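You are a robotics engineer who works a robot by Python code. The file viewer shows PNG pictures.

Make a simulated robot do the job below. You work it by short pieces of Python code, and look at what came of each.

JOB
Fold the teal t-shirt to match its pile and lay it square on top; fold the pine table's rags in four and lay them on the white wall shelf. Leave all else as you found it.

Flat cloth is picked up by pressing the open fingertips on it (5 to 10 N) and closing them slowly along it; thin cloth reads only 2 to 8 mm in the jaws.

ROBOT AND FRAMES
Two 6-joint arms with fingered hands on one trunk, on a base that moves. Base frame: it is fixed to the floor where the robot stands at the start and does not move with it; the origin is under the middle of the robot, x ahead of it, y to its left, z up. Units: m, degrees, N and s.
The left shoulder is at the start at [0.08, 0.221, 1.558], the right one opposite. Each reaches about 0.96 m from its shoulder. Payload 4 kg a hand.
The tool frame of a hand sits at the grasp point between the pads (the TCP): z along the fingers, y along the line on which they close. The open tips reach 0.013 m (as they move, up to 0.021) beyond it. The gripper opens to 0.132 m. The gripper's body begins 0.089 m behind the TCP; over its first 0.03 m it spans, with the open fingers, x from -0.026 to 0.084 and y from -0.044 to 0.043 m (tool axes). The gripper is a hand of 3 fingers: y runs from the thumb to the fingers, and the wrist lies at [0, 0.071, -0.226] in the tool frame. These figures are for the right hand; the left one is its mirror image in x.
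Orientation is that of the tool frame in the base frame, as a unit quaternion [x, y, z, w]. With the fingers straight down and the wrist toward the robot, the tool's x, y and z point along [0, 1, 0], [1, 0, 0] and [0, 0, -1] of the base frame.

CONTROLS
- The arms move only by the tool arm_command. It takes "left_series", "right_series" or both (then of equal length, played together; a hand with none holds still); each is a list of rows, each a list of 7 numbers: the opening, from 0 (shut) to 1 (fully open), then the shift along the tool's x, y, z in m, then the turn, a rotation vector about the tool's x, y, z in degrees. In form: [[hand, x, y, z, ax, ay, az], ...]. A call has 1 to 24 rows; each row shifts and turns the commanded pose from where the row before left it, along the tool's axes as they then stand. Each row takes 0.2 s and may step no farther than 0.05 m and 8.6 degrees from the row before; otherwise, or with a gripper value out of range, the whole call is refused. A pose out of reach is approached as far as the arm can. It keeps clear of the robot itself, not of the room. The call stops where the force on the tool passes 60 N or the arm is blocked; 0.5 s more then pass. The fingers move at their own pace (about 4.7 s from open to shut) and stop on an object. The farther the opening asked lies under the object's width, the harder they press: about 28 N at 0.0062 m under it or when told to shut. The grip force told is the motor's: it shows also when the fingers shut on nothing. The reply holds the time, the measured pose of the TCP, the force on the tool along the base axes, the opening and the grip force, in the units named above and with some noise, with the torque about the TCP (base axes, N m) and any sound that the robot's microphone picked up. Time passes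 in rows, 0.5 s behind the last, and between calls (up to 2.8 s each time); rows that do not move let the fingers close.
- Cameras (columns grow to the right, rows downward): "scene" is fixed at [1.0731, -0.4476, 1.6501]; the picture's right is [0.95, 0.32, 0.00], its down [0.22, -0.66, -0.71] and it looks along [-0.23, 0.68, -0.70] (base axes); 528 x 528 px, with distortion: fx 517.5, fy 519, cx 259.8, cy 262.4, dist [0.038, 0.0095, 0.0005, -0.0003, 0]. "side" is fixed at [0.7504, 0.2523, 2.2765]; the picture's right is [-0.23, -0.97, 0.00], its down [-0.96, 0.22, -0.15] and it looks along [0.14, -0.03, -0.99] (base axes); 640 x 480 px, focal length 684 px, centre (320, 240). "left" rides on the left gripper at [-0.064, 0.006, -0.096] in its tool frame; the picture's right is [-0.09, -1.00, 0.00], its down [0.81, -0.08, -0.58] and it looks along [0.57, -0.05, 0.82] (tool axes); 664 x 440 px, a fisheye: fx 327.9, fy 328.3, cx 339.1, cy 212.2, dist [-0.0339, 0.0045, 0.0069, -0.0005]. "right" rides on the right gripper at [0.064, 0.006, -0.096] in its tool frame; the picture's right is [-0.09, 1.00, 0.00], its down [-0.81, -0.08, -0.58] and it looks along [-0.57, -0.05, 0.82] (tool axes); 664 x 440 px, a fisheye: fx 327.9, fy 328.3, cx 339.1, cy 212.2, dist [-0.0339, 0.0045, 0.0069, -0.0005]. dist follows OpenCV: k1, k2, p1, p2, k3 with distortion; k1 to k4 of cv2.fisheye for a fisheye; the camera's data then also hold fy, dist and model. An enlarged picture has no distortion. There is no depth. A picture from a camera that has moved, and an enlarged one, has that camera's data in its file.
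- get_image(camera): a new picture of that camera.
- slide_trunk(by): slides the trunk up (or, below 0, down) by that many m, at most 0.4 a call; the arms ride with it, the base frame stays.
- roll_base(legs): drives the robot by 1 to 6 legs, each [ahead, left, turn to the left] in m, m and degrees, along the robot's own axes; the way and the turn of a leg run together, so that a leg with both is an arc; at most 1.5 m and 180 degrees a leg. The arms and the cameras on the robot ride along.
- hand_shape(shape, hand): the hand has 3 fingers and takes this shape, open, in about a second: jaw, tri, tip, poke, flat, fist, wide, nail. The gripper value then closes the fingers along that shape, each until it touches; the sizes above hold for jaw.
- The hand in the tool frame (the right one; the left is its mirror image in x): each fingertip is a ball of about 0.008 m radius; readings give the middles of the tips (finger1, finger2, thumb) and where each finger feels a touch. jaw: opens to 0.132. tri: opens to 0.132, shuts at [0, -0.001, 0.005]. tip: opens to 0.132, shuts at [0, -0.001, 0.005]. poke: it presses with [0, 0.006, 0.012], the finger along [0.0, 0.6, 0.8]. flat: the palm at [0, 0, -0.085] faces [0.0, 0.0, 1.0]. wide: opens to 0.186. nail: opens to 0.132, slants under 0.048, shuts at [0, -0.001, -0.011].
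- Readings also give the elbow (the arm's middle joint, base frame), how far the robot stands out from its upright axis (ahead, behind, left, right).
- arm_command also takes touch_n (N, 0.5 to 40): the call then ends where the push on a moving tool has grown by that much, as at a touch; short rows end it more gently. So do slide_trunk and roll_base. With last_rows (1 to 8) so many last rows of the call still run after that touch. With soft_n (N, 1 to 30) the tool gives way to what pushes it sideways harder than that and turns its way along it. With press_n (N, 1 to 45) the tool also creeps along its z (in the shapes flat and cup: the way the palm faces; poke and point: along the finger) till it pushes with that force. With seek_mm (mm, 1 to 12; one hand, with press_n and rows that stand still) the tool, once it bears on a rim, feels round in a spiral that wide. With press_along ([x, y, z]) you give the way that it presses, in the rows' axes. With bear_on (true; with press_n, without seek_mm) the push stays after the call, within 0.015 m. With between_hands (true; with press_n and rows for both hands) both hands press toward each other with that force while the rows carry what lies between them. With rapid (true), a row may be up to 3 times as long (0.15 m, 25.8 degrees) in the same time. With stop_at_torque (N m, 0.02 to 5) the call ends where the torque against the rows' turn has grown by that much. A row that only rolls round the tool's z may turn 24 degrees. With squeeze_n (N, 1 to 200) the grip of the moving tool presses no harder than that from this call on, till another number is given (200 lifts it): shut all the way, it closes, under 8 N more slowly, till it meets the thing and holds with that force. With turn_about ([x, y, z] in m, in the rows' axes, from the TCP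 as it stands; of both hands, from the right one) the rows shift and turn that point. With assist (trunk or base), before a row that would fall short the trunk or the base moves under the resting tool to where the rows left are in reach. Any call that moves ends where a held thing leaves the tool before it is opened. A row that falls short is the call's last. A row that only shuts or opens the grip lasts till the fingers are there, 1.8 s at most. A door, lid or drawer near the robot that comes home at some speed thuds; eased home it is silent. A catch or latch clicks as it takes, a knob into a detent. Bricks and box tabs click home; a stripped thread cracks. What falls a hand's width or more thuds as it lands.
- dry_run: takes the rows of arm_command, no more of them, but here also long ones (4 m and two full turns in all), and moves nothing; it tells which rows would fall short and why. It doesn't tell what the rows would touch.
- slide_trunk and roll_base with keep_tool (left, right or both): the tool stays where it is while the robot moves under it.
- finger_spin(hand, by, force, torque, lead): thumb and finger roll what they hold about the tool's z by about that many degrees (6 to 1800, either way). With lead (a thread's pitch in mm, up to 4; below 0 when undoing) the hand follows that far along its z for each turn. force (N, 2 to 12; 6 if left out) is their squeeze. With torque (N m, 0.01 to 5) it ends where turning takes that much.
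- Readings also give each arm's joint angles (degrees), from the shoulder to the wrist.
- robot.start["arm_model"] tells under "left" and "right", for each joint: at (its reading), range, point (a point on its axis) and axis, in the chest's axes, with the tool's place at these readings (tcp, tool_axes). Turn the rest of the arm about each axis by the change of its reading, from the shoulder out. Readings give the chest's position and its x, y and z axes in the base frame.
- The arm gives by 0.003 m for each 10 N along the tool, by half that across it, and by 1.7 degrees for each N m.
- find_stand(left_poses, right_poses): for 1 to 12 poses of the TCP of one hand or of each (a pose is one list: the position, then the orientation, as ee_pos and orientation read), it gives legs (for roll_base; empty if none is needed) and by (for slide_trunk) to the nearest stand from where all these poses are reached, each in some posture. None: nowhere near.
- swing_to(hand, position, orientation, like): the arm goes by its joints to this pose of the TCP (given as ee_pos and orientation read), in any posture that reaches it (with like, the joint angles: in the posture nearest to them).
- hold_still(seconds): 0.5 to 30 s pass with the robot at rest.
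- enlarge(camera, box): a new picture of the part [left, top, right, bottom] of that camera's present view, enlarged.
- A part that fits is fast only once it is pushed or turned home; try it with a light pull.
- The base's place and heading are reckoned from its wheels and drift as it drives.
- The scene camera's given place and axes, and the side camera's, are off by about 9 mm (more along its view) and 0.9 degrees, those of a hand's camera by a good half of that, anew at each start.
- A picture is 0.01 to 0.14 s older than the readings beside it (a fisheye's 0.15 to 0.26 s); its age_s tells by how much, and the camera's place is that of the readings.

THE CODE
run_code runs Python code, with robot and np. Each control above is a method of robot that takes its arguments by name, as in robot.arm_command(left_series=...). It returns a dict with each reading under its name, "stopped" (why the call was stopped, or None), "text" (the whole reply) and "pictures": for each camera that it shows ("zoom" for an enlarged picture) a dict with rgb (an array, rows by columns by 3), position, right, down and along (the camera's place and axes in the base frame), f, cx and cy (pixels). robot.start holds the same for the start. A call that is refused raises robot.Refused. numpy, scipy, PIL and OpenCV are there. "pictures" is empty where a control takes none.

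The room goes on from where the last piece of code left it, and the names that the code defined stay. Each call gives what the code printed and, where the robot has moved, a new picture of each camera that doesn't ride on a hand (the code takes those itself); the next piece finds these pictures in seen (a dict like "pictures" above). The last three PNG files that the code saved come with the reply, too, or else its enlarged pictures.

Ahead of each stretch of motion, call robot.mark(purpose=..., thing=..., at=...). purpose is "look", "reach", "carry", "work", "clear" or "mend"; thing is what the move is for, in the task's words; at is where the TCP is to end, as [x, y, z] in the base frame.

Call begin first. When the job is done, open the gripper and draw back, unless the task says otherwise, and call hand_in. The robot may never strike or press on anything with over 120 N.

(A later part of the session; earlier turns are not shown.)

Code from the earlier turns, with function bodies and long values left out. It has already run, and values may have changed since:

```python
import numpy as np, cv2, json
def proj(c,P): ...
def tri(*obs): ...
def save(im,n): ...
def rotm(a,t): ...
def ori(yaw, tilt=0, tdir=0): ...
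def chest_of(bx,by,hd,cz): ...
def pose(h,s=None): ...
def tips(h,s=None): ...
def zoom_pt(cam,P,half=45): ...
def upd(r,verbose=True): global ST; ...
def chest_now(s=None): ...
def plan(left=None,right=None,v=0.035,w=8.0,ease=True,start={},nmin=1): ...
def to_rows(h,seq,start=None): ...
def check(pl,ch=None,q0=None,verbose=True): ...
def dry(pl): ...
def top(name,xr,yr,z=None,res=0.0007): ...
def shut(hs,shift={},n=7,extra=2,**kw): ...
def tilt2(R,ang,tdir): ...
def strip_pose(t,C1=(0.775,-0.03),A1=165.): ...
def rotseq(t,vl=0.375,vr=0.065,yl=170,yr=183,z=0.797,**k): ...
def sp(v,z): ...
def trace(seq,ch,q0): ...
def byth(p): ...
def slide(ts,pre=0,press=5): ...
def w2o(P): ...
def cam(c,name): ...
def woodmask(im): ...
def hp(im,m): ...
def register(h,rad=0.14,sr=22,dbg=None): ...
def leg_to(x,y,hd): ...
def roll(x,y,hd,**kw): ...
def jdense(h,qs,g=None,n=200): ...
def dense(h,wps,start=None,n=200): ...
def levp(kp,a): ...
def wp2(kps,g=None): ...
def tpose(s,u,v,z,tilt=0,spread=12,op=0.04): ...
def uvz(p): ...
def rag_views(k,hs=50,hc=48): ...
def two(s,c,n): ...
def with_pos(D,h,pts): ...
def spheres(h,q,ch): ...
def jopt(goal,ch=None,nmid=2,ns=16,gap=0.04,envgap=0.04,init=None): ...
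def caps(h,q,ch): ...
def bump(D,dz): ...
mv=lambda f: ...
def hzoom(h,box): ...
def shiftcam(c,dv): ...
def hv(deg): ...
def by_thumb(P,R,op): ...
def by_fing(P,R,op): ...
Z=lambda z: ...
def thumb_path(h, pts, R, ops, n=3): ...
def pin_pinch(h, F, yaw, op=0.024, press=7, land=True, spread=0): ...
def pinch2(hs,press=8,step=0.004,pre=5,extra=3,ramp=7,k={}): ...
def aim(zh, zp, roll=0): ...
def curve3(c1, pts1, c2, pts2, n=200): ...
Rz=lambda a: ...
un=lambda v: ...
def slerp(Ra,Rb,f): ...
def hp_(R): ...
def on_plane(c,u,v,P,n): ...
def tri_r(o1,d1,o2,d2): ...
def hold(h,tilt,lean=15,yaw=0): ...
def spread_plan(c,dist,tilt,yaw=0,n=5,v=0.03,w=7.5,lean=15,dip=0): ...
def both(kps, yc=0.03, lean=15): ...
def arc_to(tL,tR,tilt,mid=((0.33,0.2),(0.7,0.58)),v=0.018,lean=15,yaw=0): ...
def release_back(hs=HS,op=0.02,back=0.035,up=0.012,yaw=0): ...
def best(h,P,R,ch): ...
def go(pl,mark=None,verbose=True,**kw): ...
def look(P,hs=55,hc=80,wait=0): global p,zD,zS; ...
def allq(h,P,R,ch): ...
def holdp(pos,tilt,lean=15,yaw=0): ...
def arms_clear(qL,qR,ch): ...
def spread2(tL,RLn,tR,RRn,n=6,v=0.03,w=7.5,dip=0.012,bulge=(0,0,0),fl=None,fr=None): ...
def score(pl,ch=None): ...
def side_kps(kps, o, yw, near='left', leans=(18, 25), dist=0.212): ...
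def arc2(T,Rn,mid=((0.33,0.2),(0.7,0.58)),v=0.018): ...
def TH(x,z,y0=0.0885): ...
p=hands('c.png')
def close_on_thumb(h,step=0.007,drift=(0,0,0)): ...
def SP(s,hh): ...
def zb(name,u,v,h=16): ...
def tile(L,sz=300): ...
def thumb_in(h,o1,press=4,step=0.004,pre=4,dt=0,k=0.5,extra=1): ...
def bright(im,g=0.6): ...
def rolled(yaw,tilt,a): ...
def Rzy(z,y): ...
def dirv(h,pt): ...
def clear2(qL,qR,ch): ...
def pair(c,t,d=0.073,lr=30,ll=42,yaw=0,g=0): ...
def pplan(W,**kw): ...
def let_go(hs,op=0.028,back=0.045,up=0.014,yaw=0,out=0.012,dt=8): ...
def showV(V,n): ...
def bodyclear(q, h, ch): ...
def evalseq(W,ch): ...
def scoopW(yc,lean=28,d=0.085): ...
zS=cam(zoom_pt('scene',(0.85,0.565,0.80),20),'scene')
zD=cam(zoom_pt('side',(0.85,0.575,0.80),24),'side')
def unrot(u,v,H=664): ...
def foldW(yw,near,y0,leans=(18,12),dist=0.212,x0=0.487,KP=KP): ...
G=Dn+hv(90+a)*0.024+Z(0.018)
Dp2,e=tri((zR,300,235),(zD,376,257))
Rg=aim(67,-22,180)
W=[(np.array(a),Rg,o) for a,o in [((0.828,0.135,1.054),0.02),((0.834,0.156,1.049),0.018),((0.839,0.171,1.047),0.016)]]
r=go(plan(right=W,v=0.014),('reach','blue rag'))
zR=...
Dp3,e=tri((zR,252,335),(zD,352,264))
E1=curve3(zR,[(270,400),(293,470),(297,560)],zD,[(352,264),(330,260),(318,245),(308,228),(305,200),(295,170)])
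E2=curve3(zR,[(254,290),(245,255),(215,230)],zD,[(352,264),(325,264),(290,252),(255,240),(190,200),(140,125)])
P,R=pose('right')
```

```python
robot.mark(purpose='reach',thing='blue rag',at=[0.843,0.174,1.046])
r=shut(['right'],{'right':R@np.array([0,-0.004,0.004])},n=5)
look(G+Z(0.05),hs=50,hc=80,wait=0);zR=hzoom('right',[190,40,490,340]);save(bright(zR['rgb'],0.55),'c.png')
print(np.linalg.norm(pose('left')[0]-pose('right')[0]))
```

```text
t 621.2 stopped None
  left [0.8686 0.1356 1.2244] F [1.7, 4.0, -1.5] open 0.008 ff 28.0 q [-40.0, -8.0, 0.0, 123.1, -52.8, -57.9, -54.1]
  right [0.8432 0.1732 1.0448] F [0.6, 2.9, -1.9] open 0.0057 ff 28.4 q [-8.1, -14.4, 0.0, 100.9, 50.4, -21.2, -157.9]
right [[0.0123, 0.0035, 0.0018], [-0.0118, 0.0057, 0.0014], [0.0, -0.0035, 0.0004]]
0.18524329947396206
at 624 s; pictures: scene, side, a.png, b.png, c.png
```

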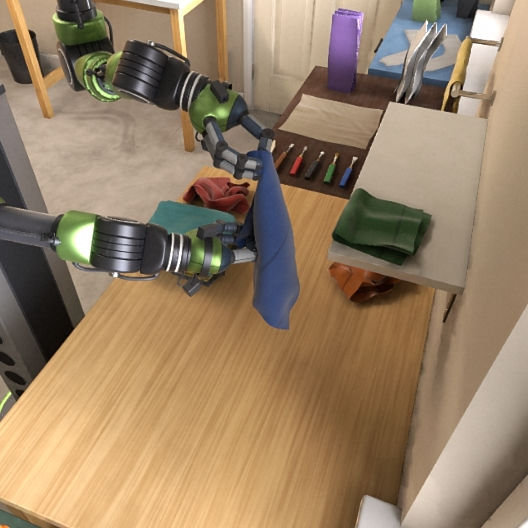

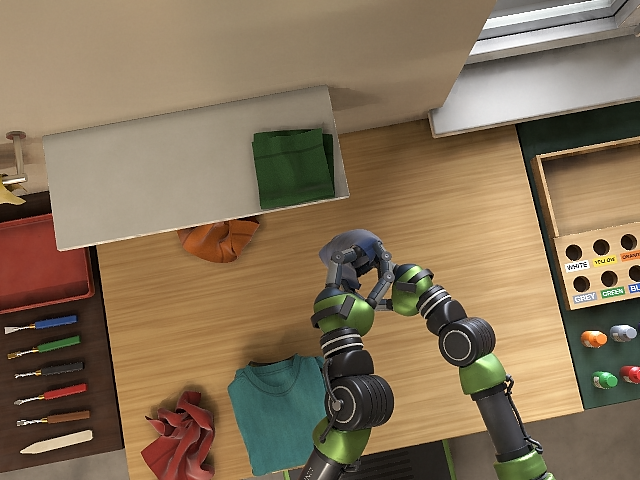

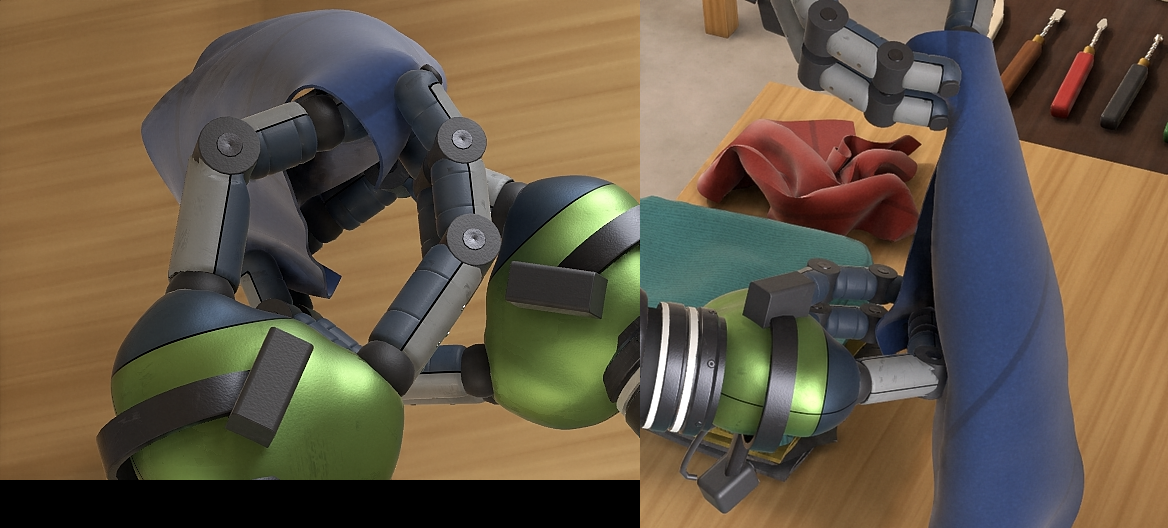

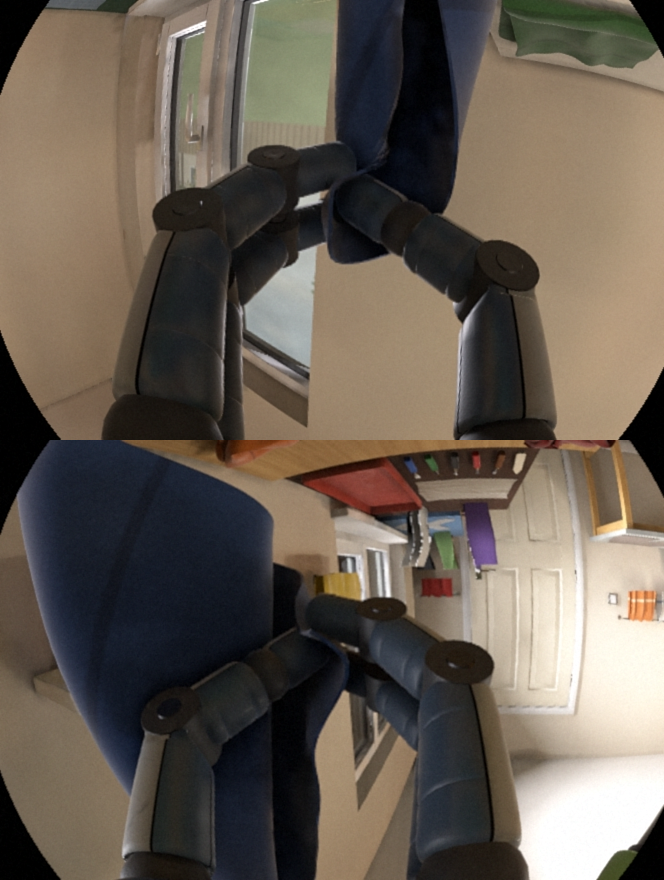

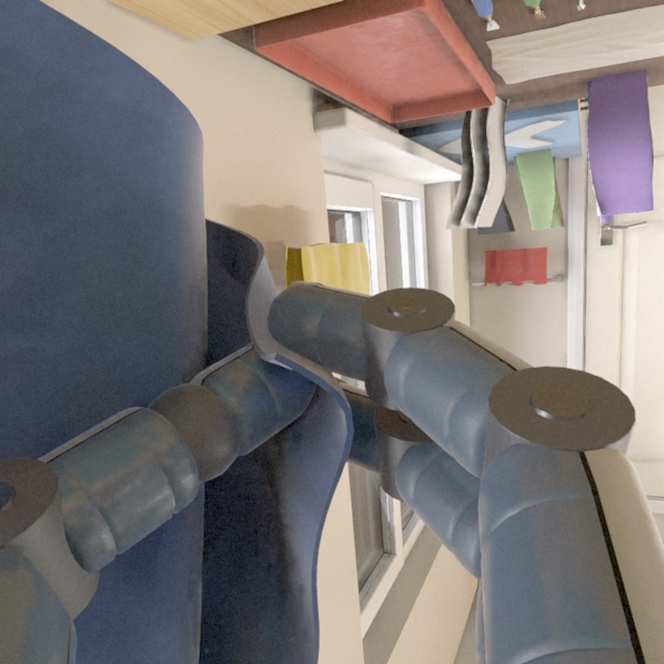

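```python
def twist(pl,t0):
    out=[];prev=None;acc=t0
    for a,b in zip([pose('left')]+pl['left'],[pose('right')]+pl['right']):
        d=un(a[0]-b[0]);u=[un(R[:,1]-d*(R[:,1]@d)) for R in (a[1],b[1])];an=np.degrees(np.arctan2(np.cross(u[0],u[1])@d,u[0]@u[1]))
        if prev is None: acc=an+360*round((t0-an)/360)
        else: acc+=(an-prev+180)%360-180
        prev=an;out.append(round(acc))
    return out
PL,RL=pose('left');PR,RR=pose('right');RRe=holdp('left',42,12,100);RLe=holdp('right',45,15,100)
Wl=[((0.87,0.15,1.225),ori(-35,68,-35)),((0.875,0.17,1.205),ori(15,66,15)),((0.85,0.19,1.155),ori(60,56,60)),((0.81,0.195,1.105),RLe)]
Wr=[((0.805,0.16,1.055),slerp(RR,RRe,0.3)),((0.745,0.15,1.075),slerp(RR,RRe,0.6)),((0.68,0.155,1.095),slerp(RR,RRe,0.85)),((0.62,0.16,1.11),RRe)]
pl=plan(left=[(np.array(a),b,0) for a,b in Wl],right=[(np.array(a),b,0) for a,b in Wr],v=0.03,w=8)
print(twist(pl,285));print([round(float(np.linalg.norm(a[0]-b[0])),3) for a,b in zip(pl['left'],pl['right'])])
check(pl);print(dry(pl) if False else '')
rows={h:to_rows(h,pl[h]) for h in pl};print(robot.dry_run(**{h+'_series':rows[h][:24] for h in rows})['text'])
```

```text
[286, 285, 283, 281, 279, 277, 274, 272, 270, 268, 265, 262, 256, 258, 270, 286, 300, 310, 317, 324, 329, 334, 337, 340, 342, 345, 348, 350, 352, 354, 355, 357, 357]
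[0.185, 0.185, 0.184, 0.184, 0.183, 0.183, 0.183, 0.182, 0.182, 0.182, 0.182, 0.182, 0.182, 0.182, 0.182, 0.182, 0.183, 0.184, 0.186, 0.186, 0.185, 0.184, 0.183, 0.183, 0.184, 0.186, 0.187, 0.189, 0.19, 0.192, 0.193, 0.193]
rows 32 bad [('left', 21, np.float64(0.004)), ('left', 22, np.float64(0.012)), ('left', 23, np.float64(0.017)), ('left', 24, np.float64(0.022))] 11 margin {'left': (0, 4, 21), 'right': (6, 2, 30)} dq {'left': 9, 'right': 6} arms (np.float64(0.006), 'fore', 'wrist', 21) env (np.float64(0.078), 'L', 'cam', 'green', 31) qend {'left': [-33, 31, 74, 6, -115, 145], 'right': [-27, -25, 141, -1, -107, -66]}

left hand would fall short: row 23, 24 (row 23: joint 5 at its end (1 is at the shoulder); short by 0.011 m and 8.0 degrees; no clear posture reaches the last pose from here; it does with the base 0.0 m ahead and 0.1 to the left; it does with the tool turned by [13.0, -8.0, 0.0] degrees about the base axes; with assist the robot looks for a place from which the rows are in reach)
left fingertips at the last pose, as now bent (base frame): [[0.866, 0.188, 1.162], [0.845, 0.2, 1.161], [0.851, 0.187, 1.154]]
right fingertips at the last pose, as now bent (base frame): [[0.673, 0.156, 1.091], [0.694, 0.161, 1.1], [0.686, 0.151, 1.092]]
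at 627 s; pictures: scene, side
```

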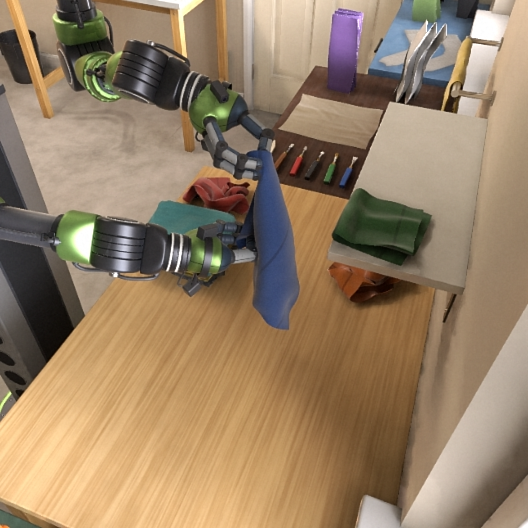

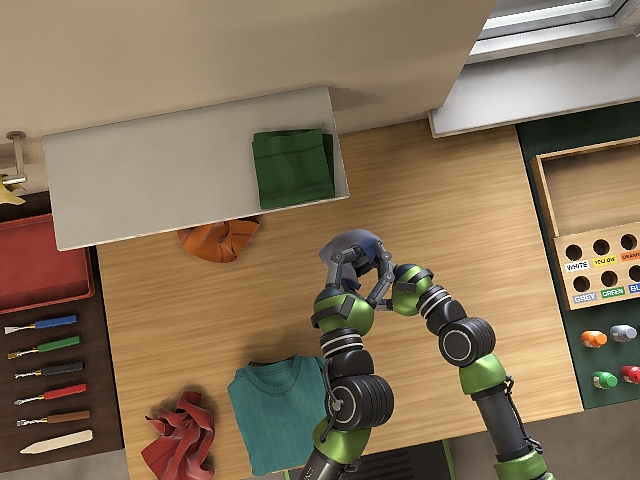

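```python
def minrot(a,b):
    ax=np.cross(a,b);s=np.linalg.norm(ax)
    return np.eye(3) if s<1e-9 else rotm(ax/s,np.arctan2(s,a@b))
def twist(pl,sl=1,sr=1):
    out=[]
    for a,b in zip([pose('left')]+pl['left'],[pose('right')]+pl['right']):
        d=un(b[0]-a[0]);t0=a[1][:,0]*sl;t1=-b[1][:,0]*sr;m0=un(un(t0+d+1e-6)-0.3*a[1][:,1]);m1=un(un(t1+d+1e-6)+0.3*b[1][:,1])
        n=minrot(m1,t1)@minrot(d,m1)@minrot(m0,d)@minrot(t0,m0)@a[1][:,1];y=b[1][:,1]
        out.append(np.arctan2(np.cross(n,y)@t1,n@y))
    return np.round(np.degrees(np.unwrap(out))).astype(int).tolist()
print(twist(pl))
import itertools
rs=[]
for tl3,tlE,zE,xE,rt in itertools.product((62,70),(50,58),(1.08,1.05),(0.84,0.87),(42,55)):
    RRe=holdp('left',rt,12,100);RLe=holdp('right',tlE,8,100)
    Wl=[((0.87,0.15,1.22),ori(-35,68,-35)),((0.89,0.165,1.18),ori(15,70,15)),(((xE+0.89)/2,0.18,zE+0.045),ori(60,tl3,60)),((xE,0.185,zE),RLe)]
    Wr=[((0.805,0.15,1.05),slerp(RR,RRe,0.3)),((0.745,0.14,1.06),slerp(RR,RRe,0.6)),((xE-0.155,0.145,zE-0.005),slerp(RR,RRe,0.85)),((xE-0.19,0.15,zE),RRe)]
    p_=plan(left=[(np.array(a),b,0) for a,b in Wl],right=[(np.array(a),b,0) for a,b in Wr],v=0.03,w=8)
    rs.append((np.round(score(p_),3).tolist(),(tl3,tlE,zE,xE,rt),p_))
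for s in sorted(rs,key=lambda x:(x[0][0],-min(x[0][1],8)-200*min(x[0][2],0.04)))[:8]: print(s[0],s[1])
```

```text
[114, 138, 163, 177, 187, 194, 200, 206, 211, 216, 220, 225, 229, 242, 258, 273, 289, 305, 323, 340, 360, 392, 452, 555, 632, 681, 714, 733, 745, 752, 757, 759, 760]
[0.0, 8.498, 0.009, 9.096] (62, 50, 1.05, 0.84, 55)
[0.0, 8.468, 0.008, 9.385] (62, 58, 1.05, 0.84, 55)
[0.0, 8.498, 0.001, 9.096] (62, 50, 1.05, 0.84, 42)
[0.0, 8.468, 0.001, 9.385] (62, 58, 1.05, 0.84, 42)
[0.0, 9.858, 0.001, 9.385] (62, 58, 1.05, 0.87, 55)
[0.0, 9.862, 0.0, 9.096] (62, 50, 1.05, 0.87, 55)
[0.0, 9.626, -0.005, 9.132] (70, 50, 1.05, 0.84, 55)
[0.0, 9.668, -0.005, 9.096] (70, 58, 1.05, 0.84, 55)
at 627 s; pictures: none, as the robot has not moved
```

```python
print(twist(rs[0][2],1,-1))
def mk(tl3,zE,xE,rt,ry,yE,rl=12,mid=0.0):
    RRe=holdp('left',rt,rl,100);RLe=holdp('right',50,8,100);Rmid=aim(85,-22,180)
    Wl=[((0.875,0.15,1.215),ori(-35,68,-35)),((0.895,0.175,1.17),ori(15,68,15)),(((xE+0.89)/2,yE+0.01,zE+0.04),ori(60,tl3,60)),((xE,yE,zE),RLe)]
    Wr=[((0.80,0.14,1.05),slerp(RR,RRe,0.25)),((0.755,yE-0.05+ry,1.055+mid),slerp(RR,RRe,0.5)),((xE-0.15,yE-0.04+ry,zE-0.015+mid),slerp(RR,RRe,0.75)),((xE-0.19,yE-0.035,zE),RRe)]
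    return plan(left=[(np.array(a),b,0) for a,b in Wl],right=[(np.array(a),b,0) for a,b in Wr],v=0.03,w=8)
rs=[]
for a in itertools.product((56,62),(1.05,),(0.82,0.85),(50,62),(-0.03,0),(0.185,),(12,28),(0,-0.02)):
    p_=mk(*a);rs.append((np.round(score(p_),3).tolist(),a,p_))
rs.sort(key=lambda x:(x[0][0],-min(x[0][1],8)-200*min(x[0][2],0.04)))
for s in rs[:6]: print(s[0],s[1])
check(rs[0][2]);print([round(float(np.linalg.norm(a[0]-b[0])),3) for a,b in zip(rs[0][2]['left'],rs[0][2]['right'])]);print(twist(rs[0][2],1,-1))
```

```text
[-175, -154, -134, -122, -114, -110, -106, -103, -100, -98, -96, -94, -92, -86, -74, -60, -47, -35, -23, -14, -8, -2, 3, 6, 9, 11, 11, 11, 11, 10, 9, 8, 7]
[0.0, 8.002, 0.046, 9.0] (56, 1.05, 0.85, 50, -0.03, 0.185, 12, 0)
[0.0, 8.002, 0.057, 9.0] (56, 1.05, 0.85, 50, -0.03, 0.185, 12, -0.02)
[0.0, 8.002, 0.078, 9.0] (56, 1.05, 0.85, 50, -0.03, 0.185, 28, 0)
[0.0, 8.002, 0.09, 9.0] (56, 1.05, 0.85, 50, -0.03, 0.185, 28, -0.02)
[0.0, 8.002, 0.048, 9.0] (56, 1.05, 0.85, 50, 0, 0.185, 12, -0.02)
[0.0, 8.002, 0.068, 9.0] (56, 1.05, 0.85, 50, 0, 0.185, 28, 0)
rows 32 bad [] 0 margin {'left': (8, 4, 23), 'right': (16, 5, 0)} dq {'left': 9, 'right': 4} arms (np.float64(0.046), 'wrist', 'wrist', 21) env (np.float64(0.03), 'L', 'cam', 'green', 31) qend {'left': [-35, 37, 53, -2, -101, 141], 'right': [-13, -23, 127, 9, -94, -77]}
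[0.185, 0.184, 0.184, 0.183, 0.182, 0.182, 0.181, 0.181, 0.181, 0.181, 0.181, 0.181, 0.182, 0.183, 0.184, 0.186, 0.189, 0.192, 0.194, 0.195, 0.196, 0.196, 0.196, 0.196, 0.196, 0.196, 0.195, 0.194, 0.194, 0.193, 0.193, 0.193]
[-175, -153, -132, -119, -112, -108, -104, -102, -99, -98, -96, -95, -94, -89, -78, -66, -54, -42, -31, -21, -16, -11, -8, -5, -3, -2, -1, 0, 0, 0, 0, 0, -1]
at 627 s; pictures: none, as the robot has not moved
```

```python
r=go(rs[0][2],('work','blue rag','left'))
if r: look(np.array([0.755,0.17,0.94]),hs=85,hc=105,wait=0.5)
```

```text
rows 32 bad [] 0 margin {'left': (8, 4, 23), 'right': (16, 5, 0)} dq {'left': 9, 'right': 4} arms (np.float64(0.046), 'wrist', 'wrist', 21) env (np.float64(0.03), 'L', 'cam', 'green', 31) qend {'left': [-35, 37, 53, -2, -101, 141], 'right': [-13, -23, 127, 9, -94, -77]}
  >> ["left joints allow a turn about the tool's z of: [210.0, -130.0]", "right joints allow a turn about the tool's z of: [100.0, -30.0]"]
t 639.9 stopped None
  left [0.8509 0.1843 1.0502] F [1.4, 0.0, -2.3] open 0.0049 ff 28.0 q [-35.2, 36.0, 0.0, 55.2, -2.4, -102.1, 140.5]
  right [0.6607 0.1481 1.0499] F [0.5, 2.2, -1.2] open 0.0034 ff 28.0 q [-12.6, -23.7, 0.0, 127.3, 9.1, -93.9, -78.0]
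  >> ["left joints allow a turn about the tool's z of: [40.0, -40.0]", "right joints allow a turn about the tool's z of: [30.0, -80.0]"]
at 643 s; pictures: scene, side, a.png, b.png
```

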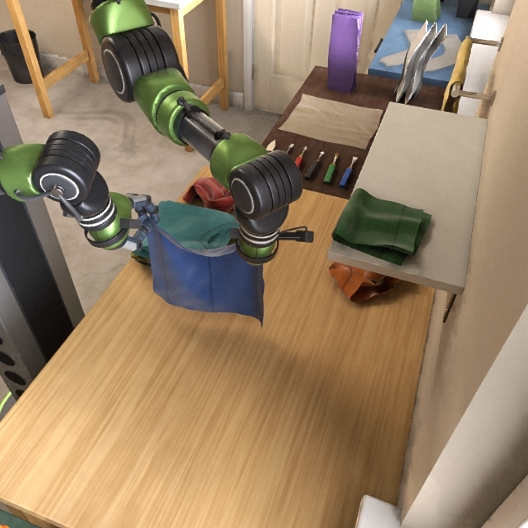

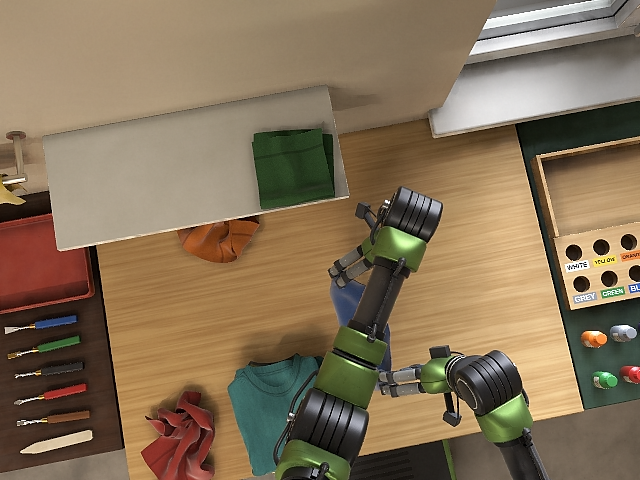

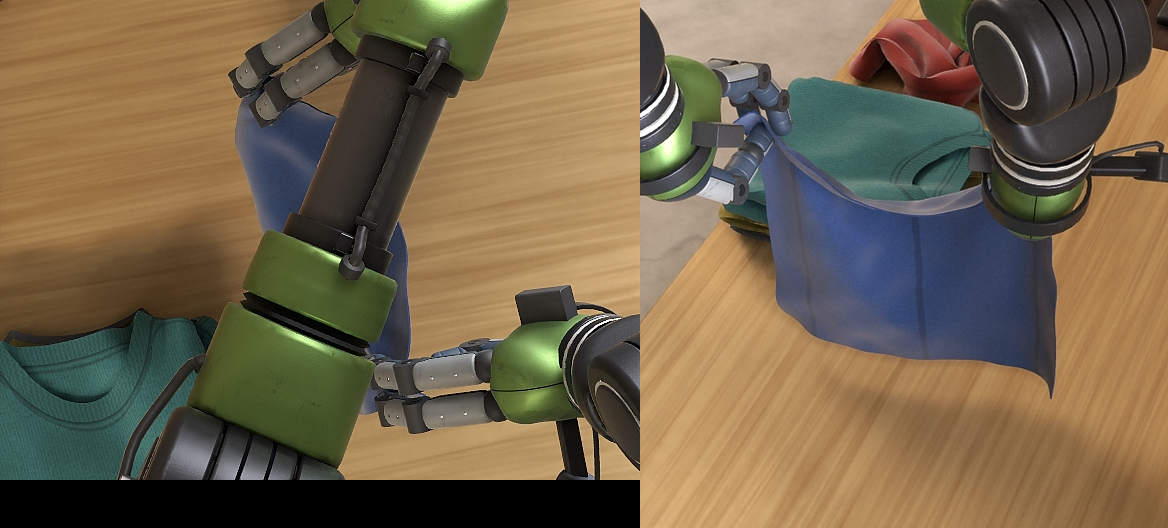

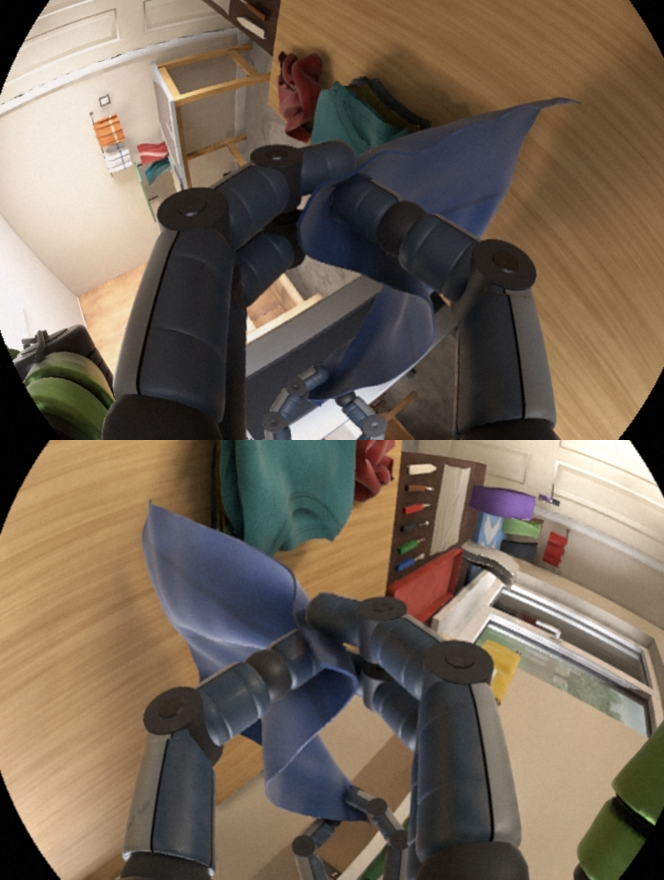

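```python
Cf=tri((zS,1052-640,398),(p['left'],579,102));print('far low',Cf)
for uv in [(778,300),(776,283)]: print('near low',tri((zS,uv[0]-640,uv[1]),(p['right'],150,60)))
print(tri((zD,366,413),(p['right'],150,60)))
T=curve3(zS,[(u-640,v) for u,v in [(800,160),(850,195),(900,212),(950,212),(980,204)]],p['left'],[(302,235),(325,262),(370,282),(415,293),(432,310),(431,340),(400,370),(360,392),(325,398)])
pts=np.vstack([pose('right')[0],T,pose('left')[0]]);print(np.linalg.norm(np.diff(pts,axis=0),axis=1).sum())
print(np.linalg.norm(Cf[0]-pose('left')[0]))
zL=hzoom('left',[250,130,480,440]);zR=hzoom('right',[220,130,450,440]);save(np.hstack([bright(zL['rgb']),bright(zR['rgb'])]),'a.png')
```

```text
far low (array([0.8784, 0.1595, 0.822 ]), [0.0009, 0.0009])
near low (array([0.6315, 0.1715, 0.8349]), [0.0004, 0.0004])
near low (array([0.6305, 0.1685, 0.8547]), [0.0038, 0.0038])
(array([0.6288, 0.1579, 0.8705]), [0.0034, 0.0034])
(160, 160) [352. 274.] [0.6445 0.2191 0.9571] 0.0
(210, 195) [384. 286.] [0.7094 0.1777 0.9765] 0.0001
(260, 212) [410. 292.] [0.7618 0.1547 0.9972] 0.0001
(310, 212) [431. 340.] [0.8138 0.1263 1.0408] 0.0
(340, 204) [431. 340.] [0.8353 0.128  1.0538] 0.0
0.4156172923484746
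0.2312514980939252
at 646 s; pictures: a.png
```

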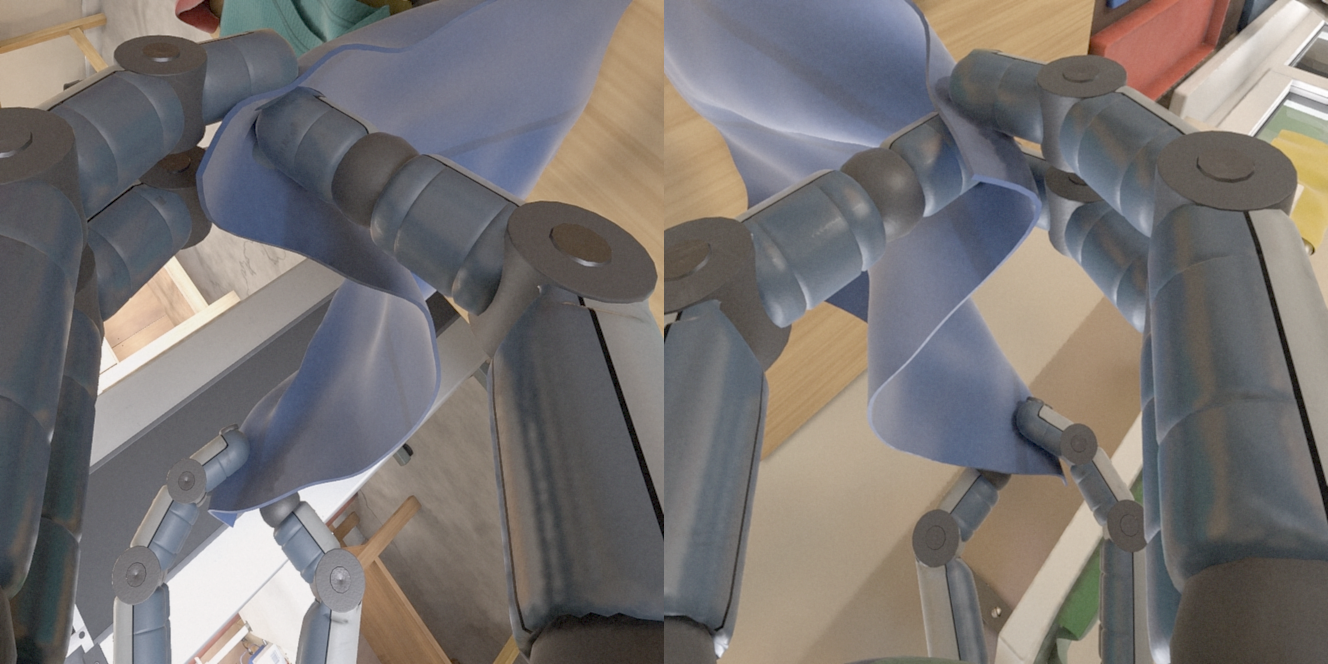

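```python
KP2=[(0,1.03,42),(0.062,0.975,42),(0.148,0.89,44),(0.10,0.86,43),(0.048,0.811,42)]
for bx,by in [(0.22,0.065),(0.22,0.04),(0.235,0.065),(0.205,0.065),(0.205,0.04)]:
  for cz in (1.54,1.51):
    ch2=chest_of(bx,by,0,cz)
    print(bx,by,cz,[evalseq(foldW(yw,'right',0.03,leans=(12,8),dist=0.218,x0=0.48,KP=KP2),ch2) for yw in (90,96)],evalseq(scoopW(0.115),ch2))
```

```text
0.22 0.065 1.54 [None, None] (24, 0.031, 0.025, 10)
0.22 0.065 1.51 [(6, 0.043, -0.026, 66), (5, 0.056, -0.024, 66)] (24, 0.031, 0.023, 15)
0.22 0.04 1.54 [None, (8, 0.052, -0.01, 60)] (22, 0.031, -0.002, 23)
0.22 0.04 1.51 [(4, 0.03, -0.028, 68), (3, 0.043, -0.026, 67)] (22, 0.031, -0.011, 27)
0.235 0.065 1.54 [None, (8, 0.064, -0.011, 60)] (15, 0.031, 0.013, 7)
0.235 0.065 1.51 [(5, 0.044, -0.029, 66), (4, 0.058, -0.026, 65)] (15, 0.031, 0.01, 12)
0.205 0.065 1.54 [None, None] (30, 0.031, 0.038, 11)
0.205 0.065 1.51 [None, (6, 0.053, -0.016, 66)] (27, 0.031, 0.037, 16)
0.205 0.04 1.54 [None, None] (28, 0.031, 0.023, 20)
0.205 0.04 1.51 [(5, 0.029, -0.024, 67), (5, 0.041, -0.023, 67)] (27, 0.031, 0.017, 25)
at 646 s; pictures: none, as the robot has not moved
```

```python
robot.mark(purpose='carry',thing='blue rag',at=[0.554,0.022,1.05])
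r=roll(0.228,0.06,0)
yw=95;DIST=0.218;O=np.array([0.481,0.03])
def fpose(s,z,t,O=O,yw=yw,d=None,ln=(12,10),de=(0,0),ds=(0,0),dz=(0,0)):
    d=d or DIST;P_=np.array([O[0],O[1],z])+hv(yw)*s;e=hv(yw-90)
    return (P_+e*(d+de[1])+hv(yw)*ds[1]+Z(dz[1]),holdp('right',t,ln[1],yw),0),(P_+e*de[0]+hv(yw)*ds[0]+Z(dz[0]),holdp('left',t,ln[0],yw),0)
pl=pplan([fpose(-0.004,1.058,46,O=O+[0.035,0],d=0.207),fpose(0,1.065,44)],v=0.018,w=4)
r=go(pl,('carry','blue rag','right'))
if r:
    robot.mark(purpose='carry',thing='blue rag',at=[0.481,0.03,1.035]);upd(robot.slide_trunk(by=-0.03))
    look(np.array([0.59,0.04,0.92]),hs=85,hc=105,wait=0.5);print(chest_now()[0])
```

```text
t 648.9 stopped None
  left [0.7454 0.0624 1.0495] F [1.3, 0.0, -3.3] open 0.0049 ff 28.0 q [-35.1, 36.0, 0.0, 55.1, -2.4, -102.0, 140.4]
  right [0.555  0.0253 1.0491] F [0.5, 1.9, -1.2] open 0.0034 ff 27.7 q [-12.9, -23.9, 0.0, 127.4, 8.7, -93.7, -77.4]
[0.2323, 0.0647, 0.1] []
rows 6 bad [] 0 margin {'left': (6, 4, 5), 'right': (9, 2, 5)} dq {'left': 4, 'right': 5} arms (np.float64(0.084), 'fore', 'wrist', 0) env (np.float64(0.185), 'L', 'cam', 'shelf', 0) qend {'left': [-38, 28, 72, 3, -109, 140], 'right': [-30, -36, 138, -1, -93, -57]}
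t 651.8 stopped None
  left [0.6975 0.0483 1.0656] F [1.6, -0.2, -2.8] open 0.0049 ff 28.0 q [-37.9, 27.7, 0.0, 73.2, 2.5, -109.1, 140.2]
  right [0.4791 0.03   1.0653] F [1.4, 2.4, -0.6] open 0.003 ff 27.5 q [-31.1, -35.9, 0.0, 138.6, -0.9, -92.9, -56.1]
  >> ["left joints allow a turn about the tool's z of: [10.0, -40.0]", "right joints allow a turn about the tool's z of: [40.0, -80.0]"]
t 653.2 stopped None
  left [0.6973 0.0484 1.0359] F [1.4, -0.4, -2.0] open 0.0049 ff 28.2 q [-37.9, 27.7, 0.0, 73.2, 2.5, -109.0, 140.2]
  right [0.479  0.0301 1.0352] F [0.9, 2.3, -0.4] open 0.0027 ff 27.9 q [-31.0, -35.9, 0.0, 138.4, -0.9, -92.7, -56.1]
[0.2309 0.065  1.5319]
at 656 s; pictures: scene, side, a.png, b.png
```

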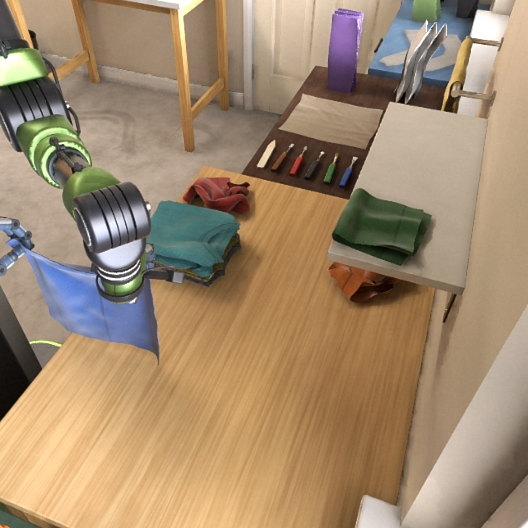

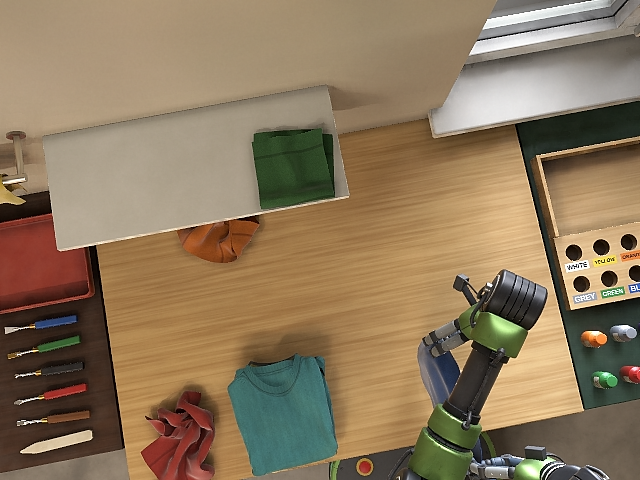

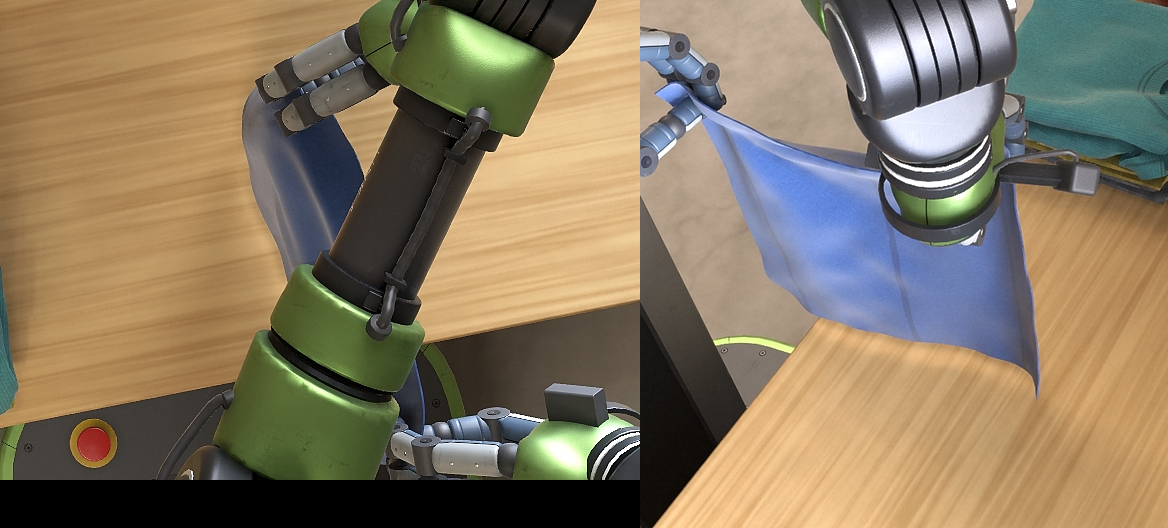

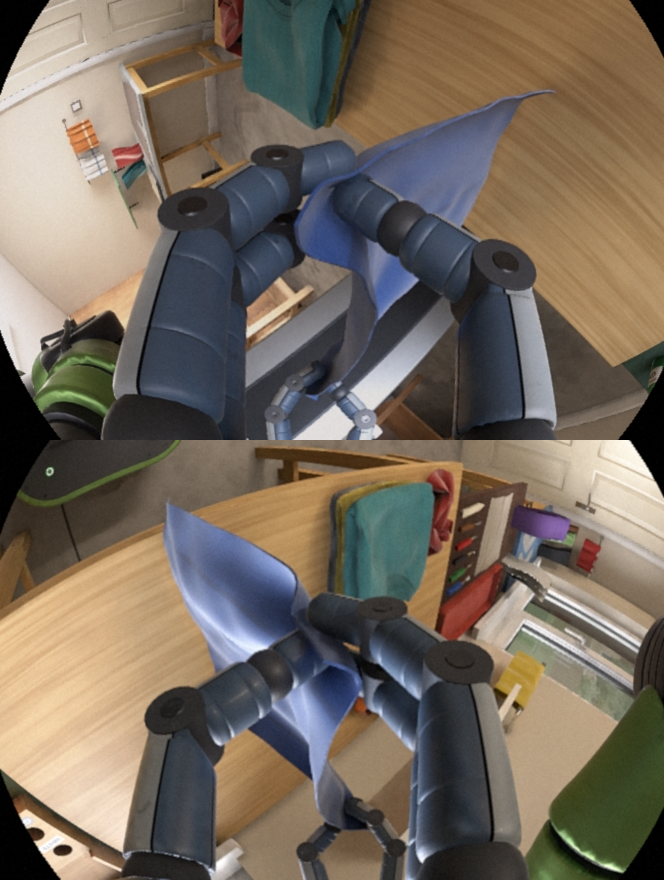

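```python
rl=register('left');rr=register('right')
print('far low',tri((zS,1037-640,400),(p['left'],555,92)))
print('near low',tri((zS,766-640,275),(p['right'],168,58)))
print('mid low',curve3(zS,[(u-640,v) for u,v in [(800,305),(850,330),(915,342),(980,352)]],p['left'],[(555,92),(520,102),(505,130),(485,175),(470,215),(440,255),(400,290),(380,318)]))
```

```text
left at [0.483  0.2677] odo-minus-fixed (np.float64(0.002), np.float64(-0.001)) ncc 0.74 px 9737 row [0.58 0.59 0.58 0.59 0.65 0.72 0.74 0.72 0.68 0.58 0.5  0.54]
right at [0.6734 0.2888] odo-minus-fixed (np.float64(0.003), np.float64(0.018000000000000002)) ncc 0.70 px 7264 row [0.66 0.7  0.67 0.61 0.6  0.64 0.58 0.51 0.45 0.36 0.29 0.31]
far low (array([0.7115, 0.0232, 0.8016]), [0.0002, 0.0002])
near low (array([0.4585, 0.0481, 0.8217]), [0.0008, 0.0008])
(160, 305) [453. 238.] [0.4922 0.0383 0.8071] 0.0002
(210, 330) [472. 209.] [0.5339 0.0392 0.791 ] 0.0001
(275, 342) [487. 172.] [0.5882 0.0475 0.7889] 0.0002
(340, 352) [505. 131.] [0.648  0.0494 0.8003] 0.0002
mid low [[0.4922 0.0383 0.8071]
 [0.5339 0.0392 0.791 ]
 [0.5882 0.0475 0.7889]
 [0.648  0.0494 0.8003]]
at 660 s; pictures: 1217_zoom.png, 1219_zoom.png
```

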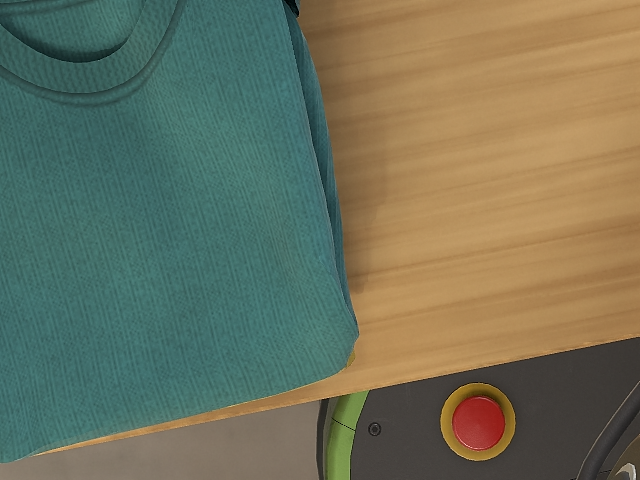

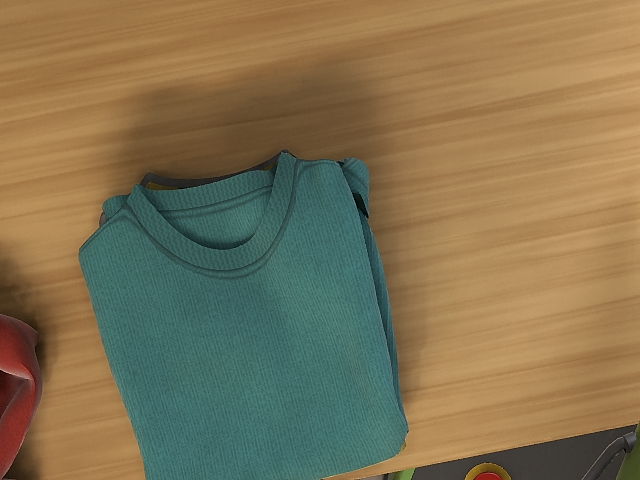

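```python
DIST=0.222
W=[fpose(0.018,1.01,43,dz=(-0.008,0)),fpose(0.06,0.976,42,dz=(-0.008,0)),fpose(0.108,0.931,43,dz=(-0.005,0)),fpose(0.146,0.891,44)]
r=go(pplan(W,v=0.02,w=4),('work','blue rag','right'))
if r:
    look(np.array([0.59,0.11,0.81]),hs=85,hc=85,wait=0.5);save(top('scene',(0.42,0.78),(-0.04,0.24),res=0.0006),'c.png')
```

```text
rows 13 bad [] 0 margin {'left': (7, 4, 0), 'right': (10, 2, 0)} dq {'left': 2, 'right': 4} arms (np.float64(0.066), 'fore', 'fore', 12) env (np.float64(0.056), 'L', 'fing', 'pile', 12) qend {'left': [-24, 15, 67, 1, -91, 126], 'right': [-61, -18, 104, -6, -78, -25]}
t 667.6 stopped None
  left [0.6896 0.1942 0.8902] F [1.3, -0.6, -1.9] open 0.0049 ff 27.9 q [-24.1, 14.9, 0.0, 68.2, 0.8, -91.2, 126.1]
  right [0.4698 0.1742 0.8903] F [0.2, 2.2, -0.3] open 0.0027 ff 27.9 q [-61.6, -18.4, 0.0, 103.9, -6.1, -78.2, -24.4]
  >> ["left joints allow a turn about the tool's z of: [70.0, -40.0]", "right joints allow a turn about the tool's z of: [210.0, -120.0]"]
at 671 s; pictures: scene, side, a.png, b.png, c.png
```

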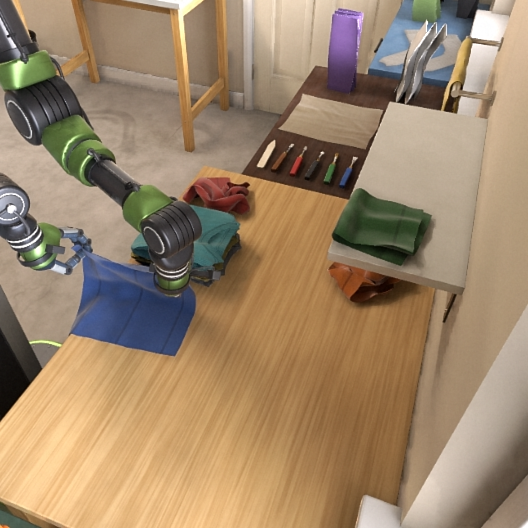

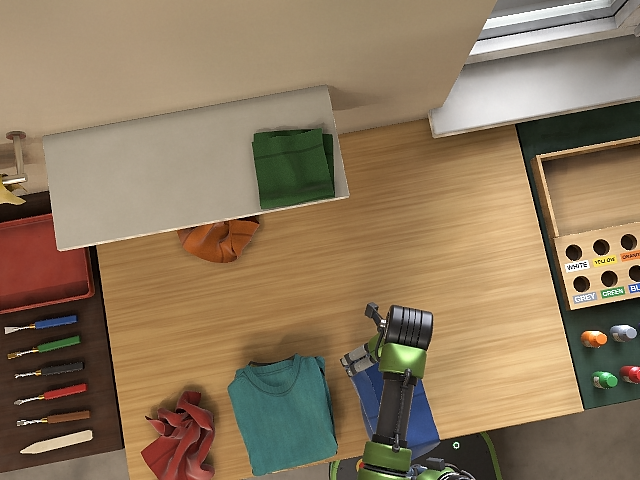

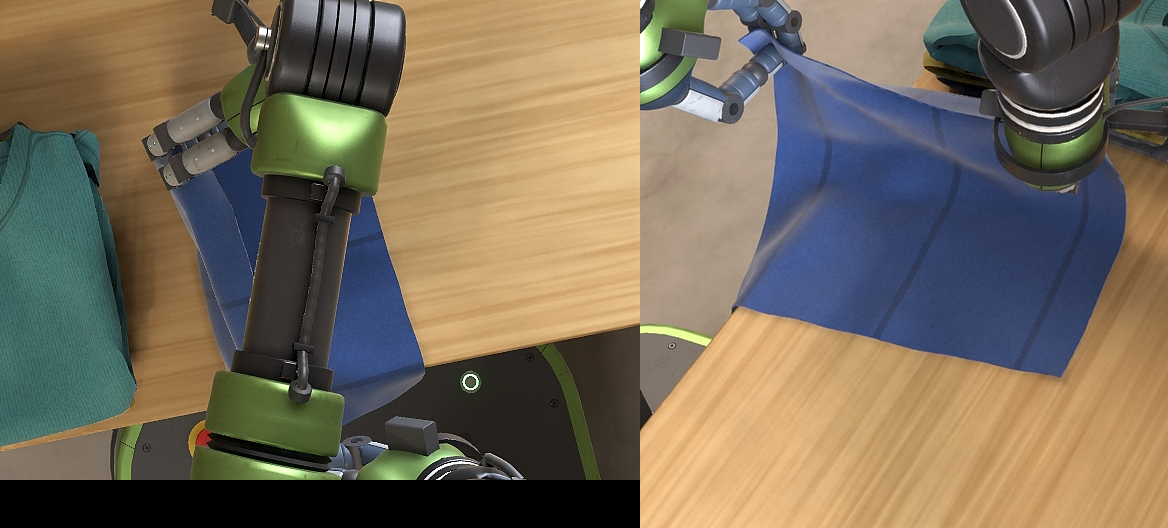

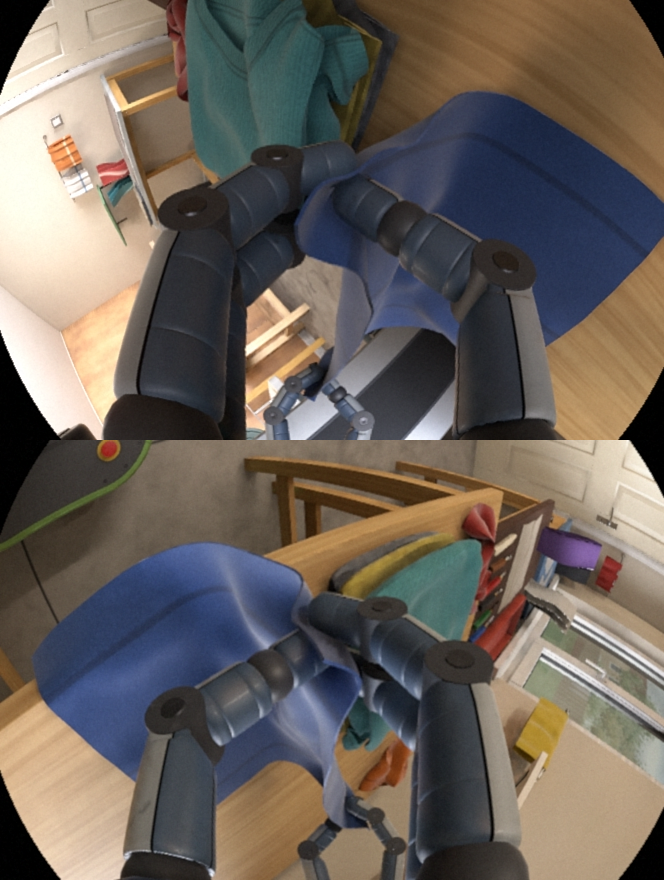

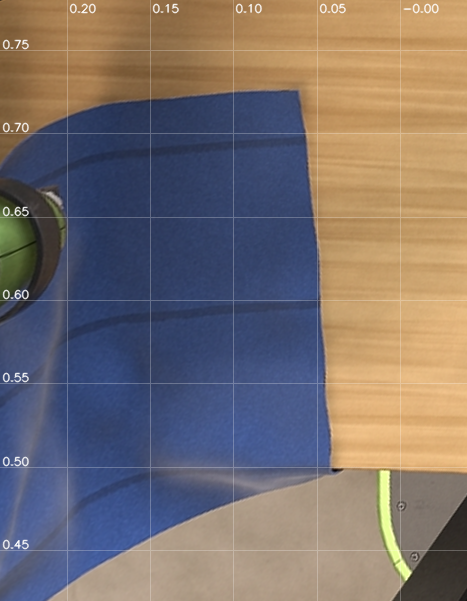

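```python
print(curve3(zD,[(222,304),(248,299)],zS,[(u-640,v) for u,v in [(935,85),(937,105),(942,135),(958,160),(957,195),(930,250)]]))
zL=hzoom('left',[250,130,480,440]);zR=hzoom('right',[220,130,450,440]);save(np.hstack([bright(zL['rgb']),bright(zR['rgb'])]),'a.png')
zS2=cam(zoom_pt('scene',(0.47,0.17,0.88),22),'scene');save(bright(zS2['rgb']),'b.png')
print(proj(zS2,tips('right')))
```

```text
(222, 304) [299. 232.] [0.5663 0.1775 0.7336] 0.0
(248, 299) [290. 250.] [0.5675 0.1581 0.7353] 0.002
[[0.5663 0.1775 0.7336]
 [0.5675 0.1581 0.7353]]
[[236.6544  79.7502]
 [354.8141  93.6524]
 [273.2304 125.1825]]
at 675 s; pictures: a.png, b.png
```

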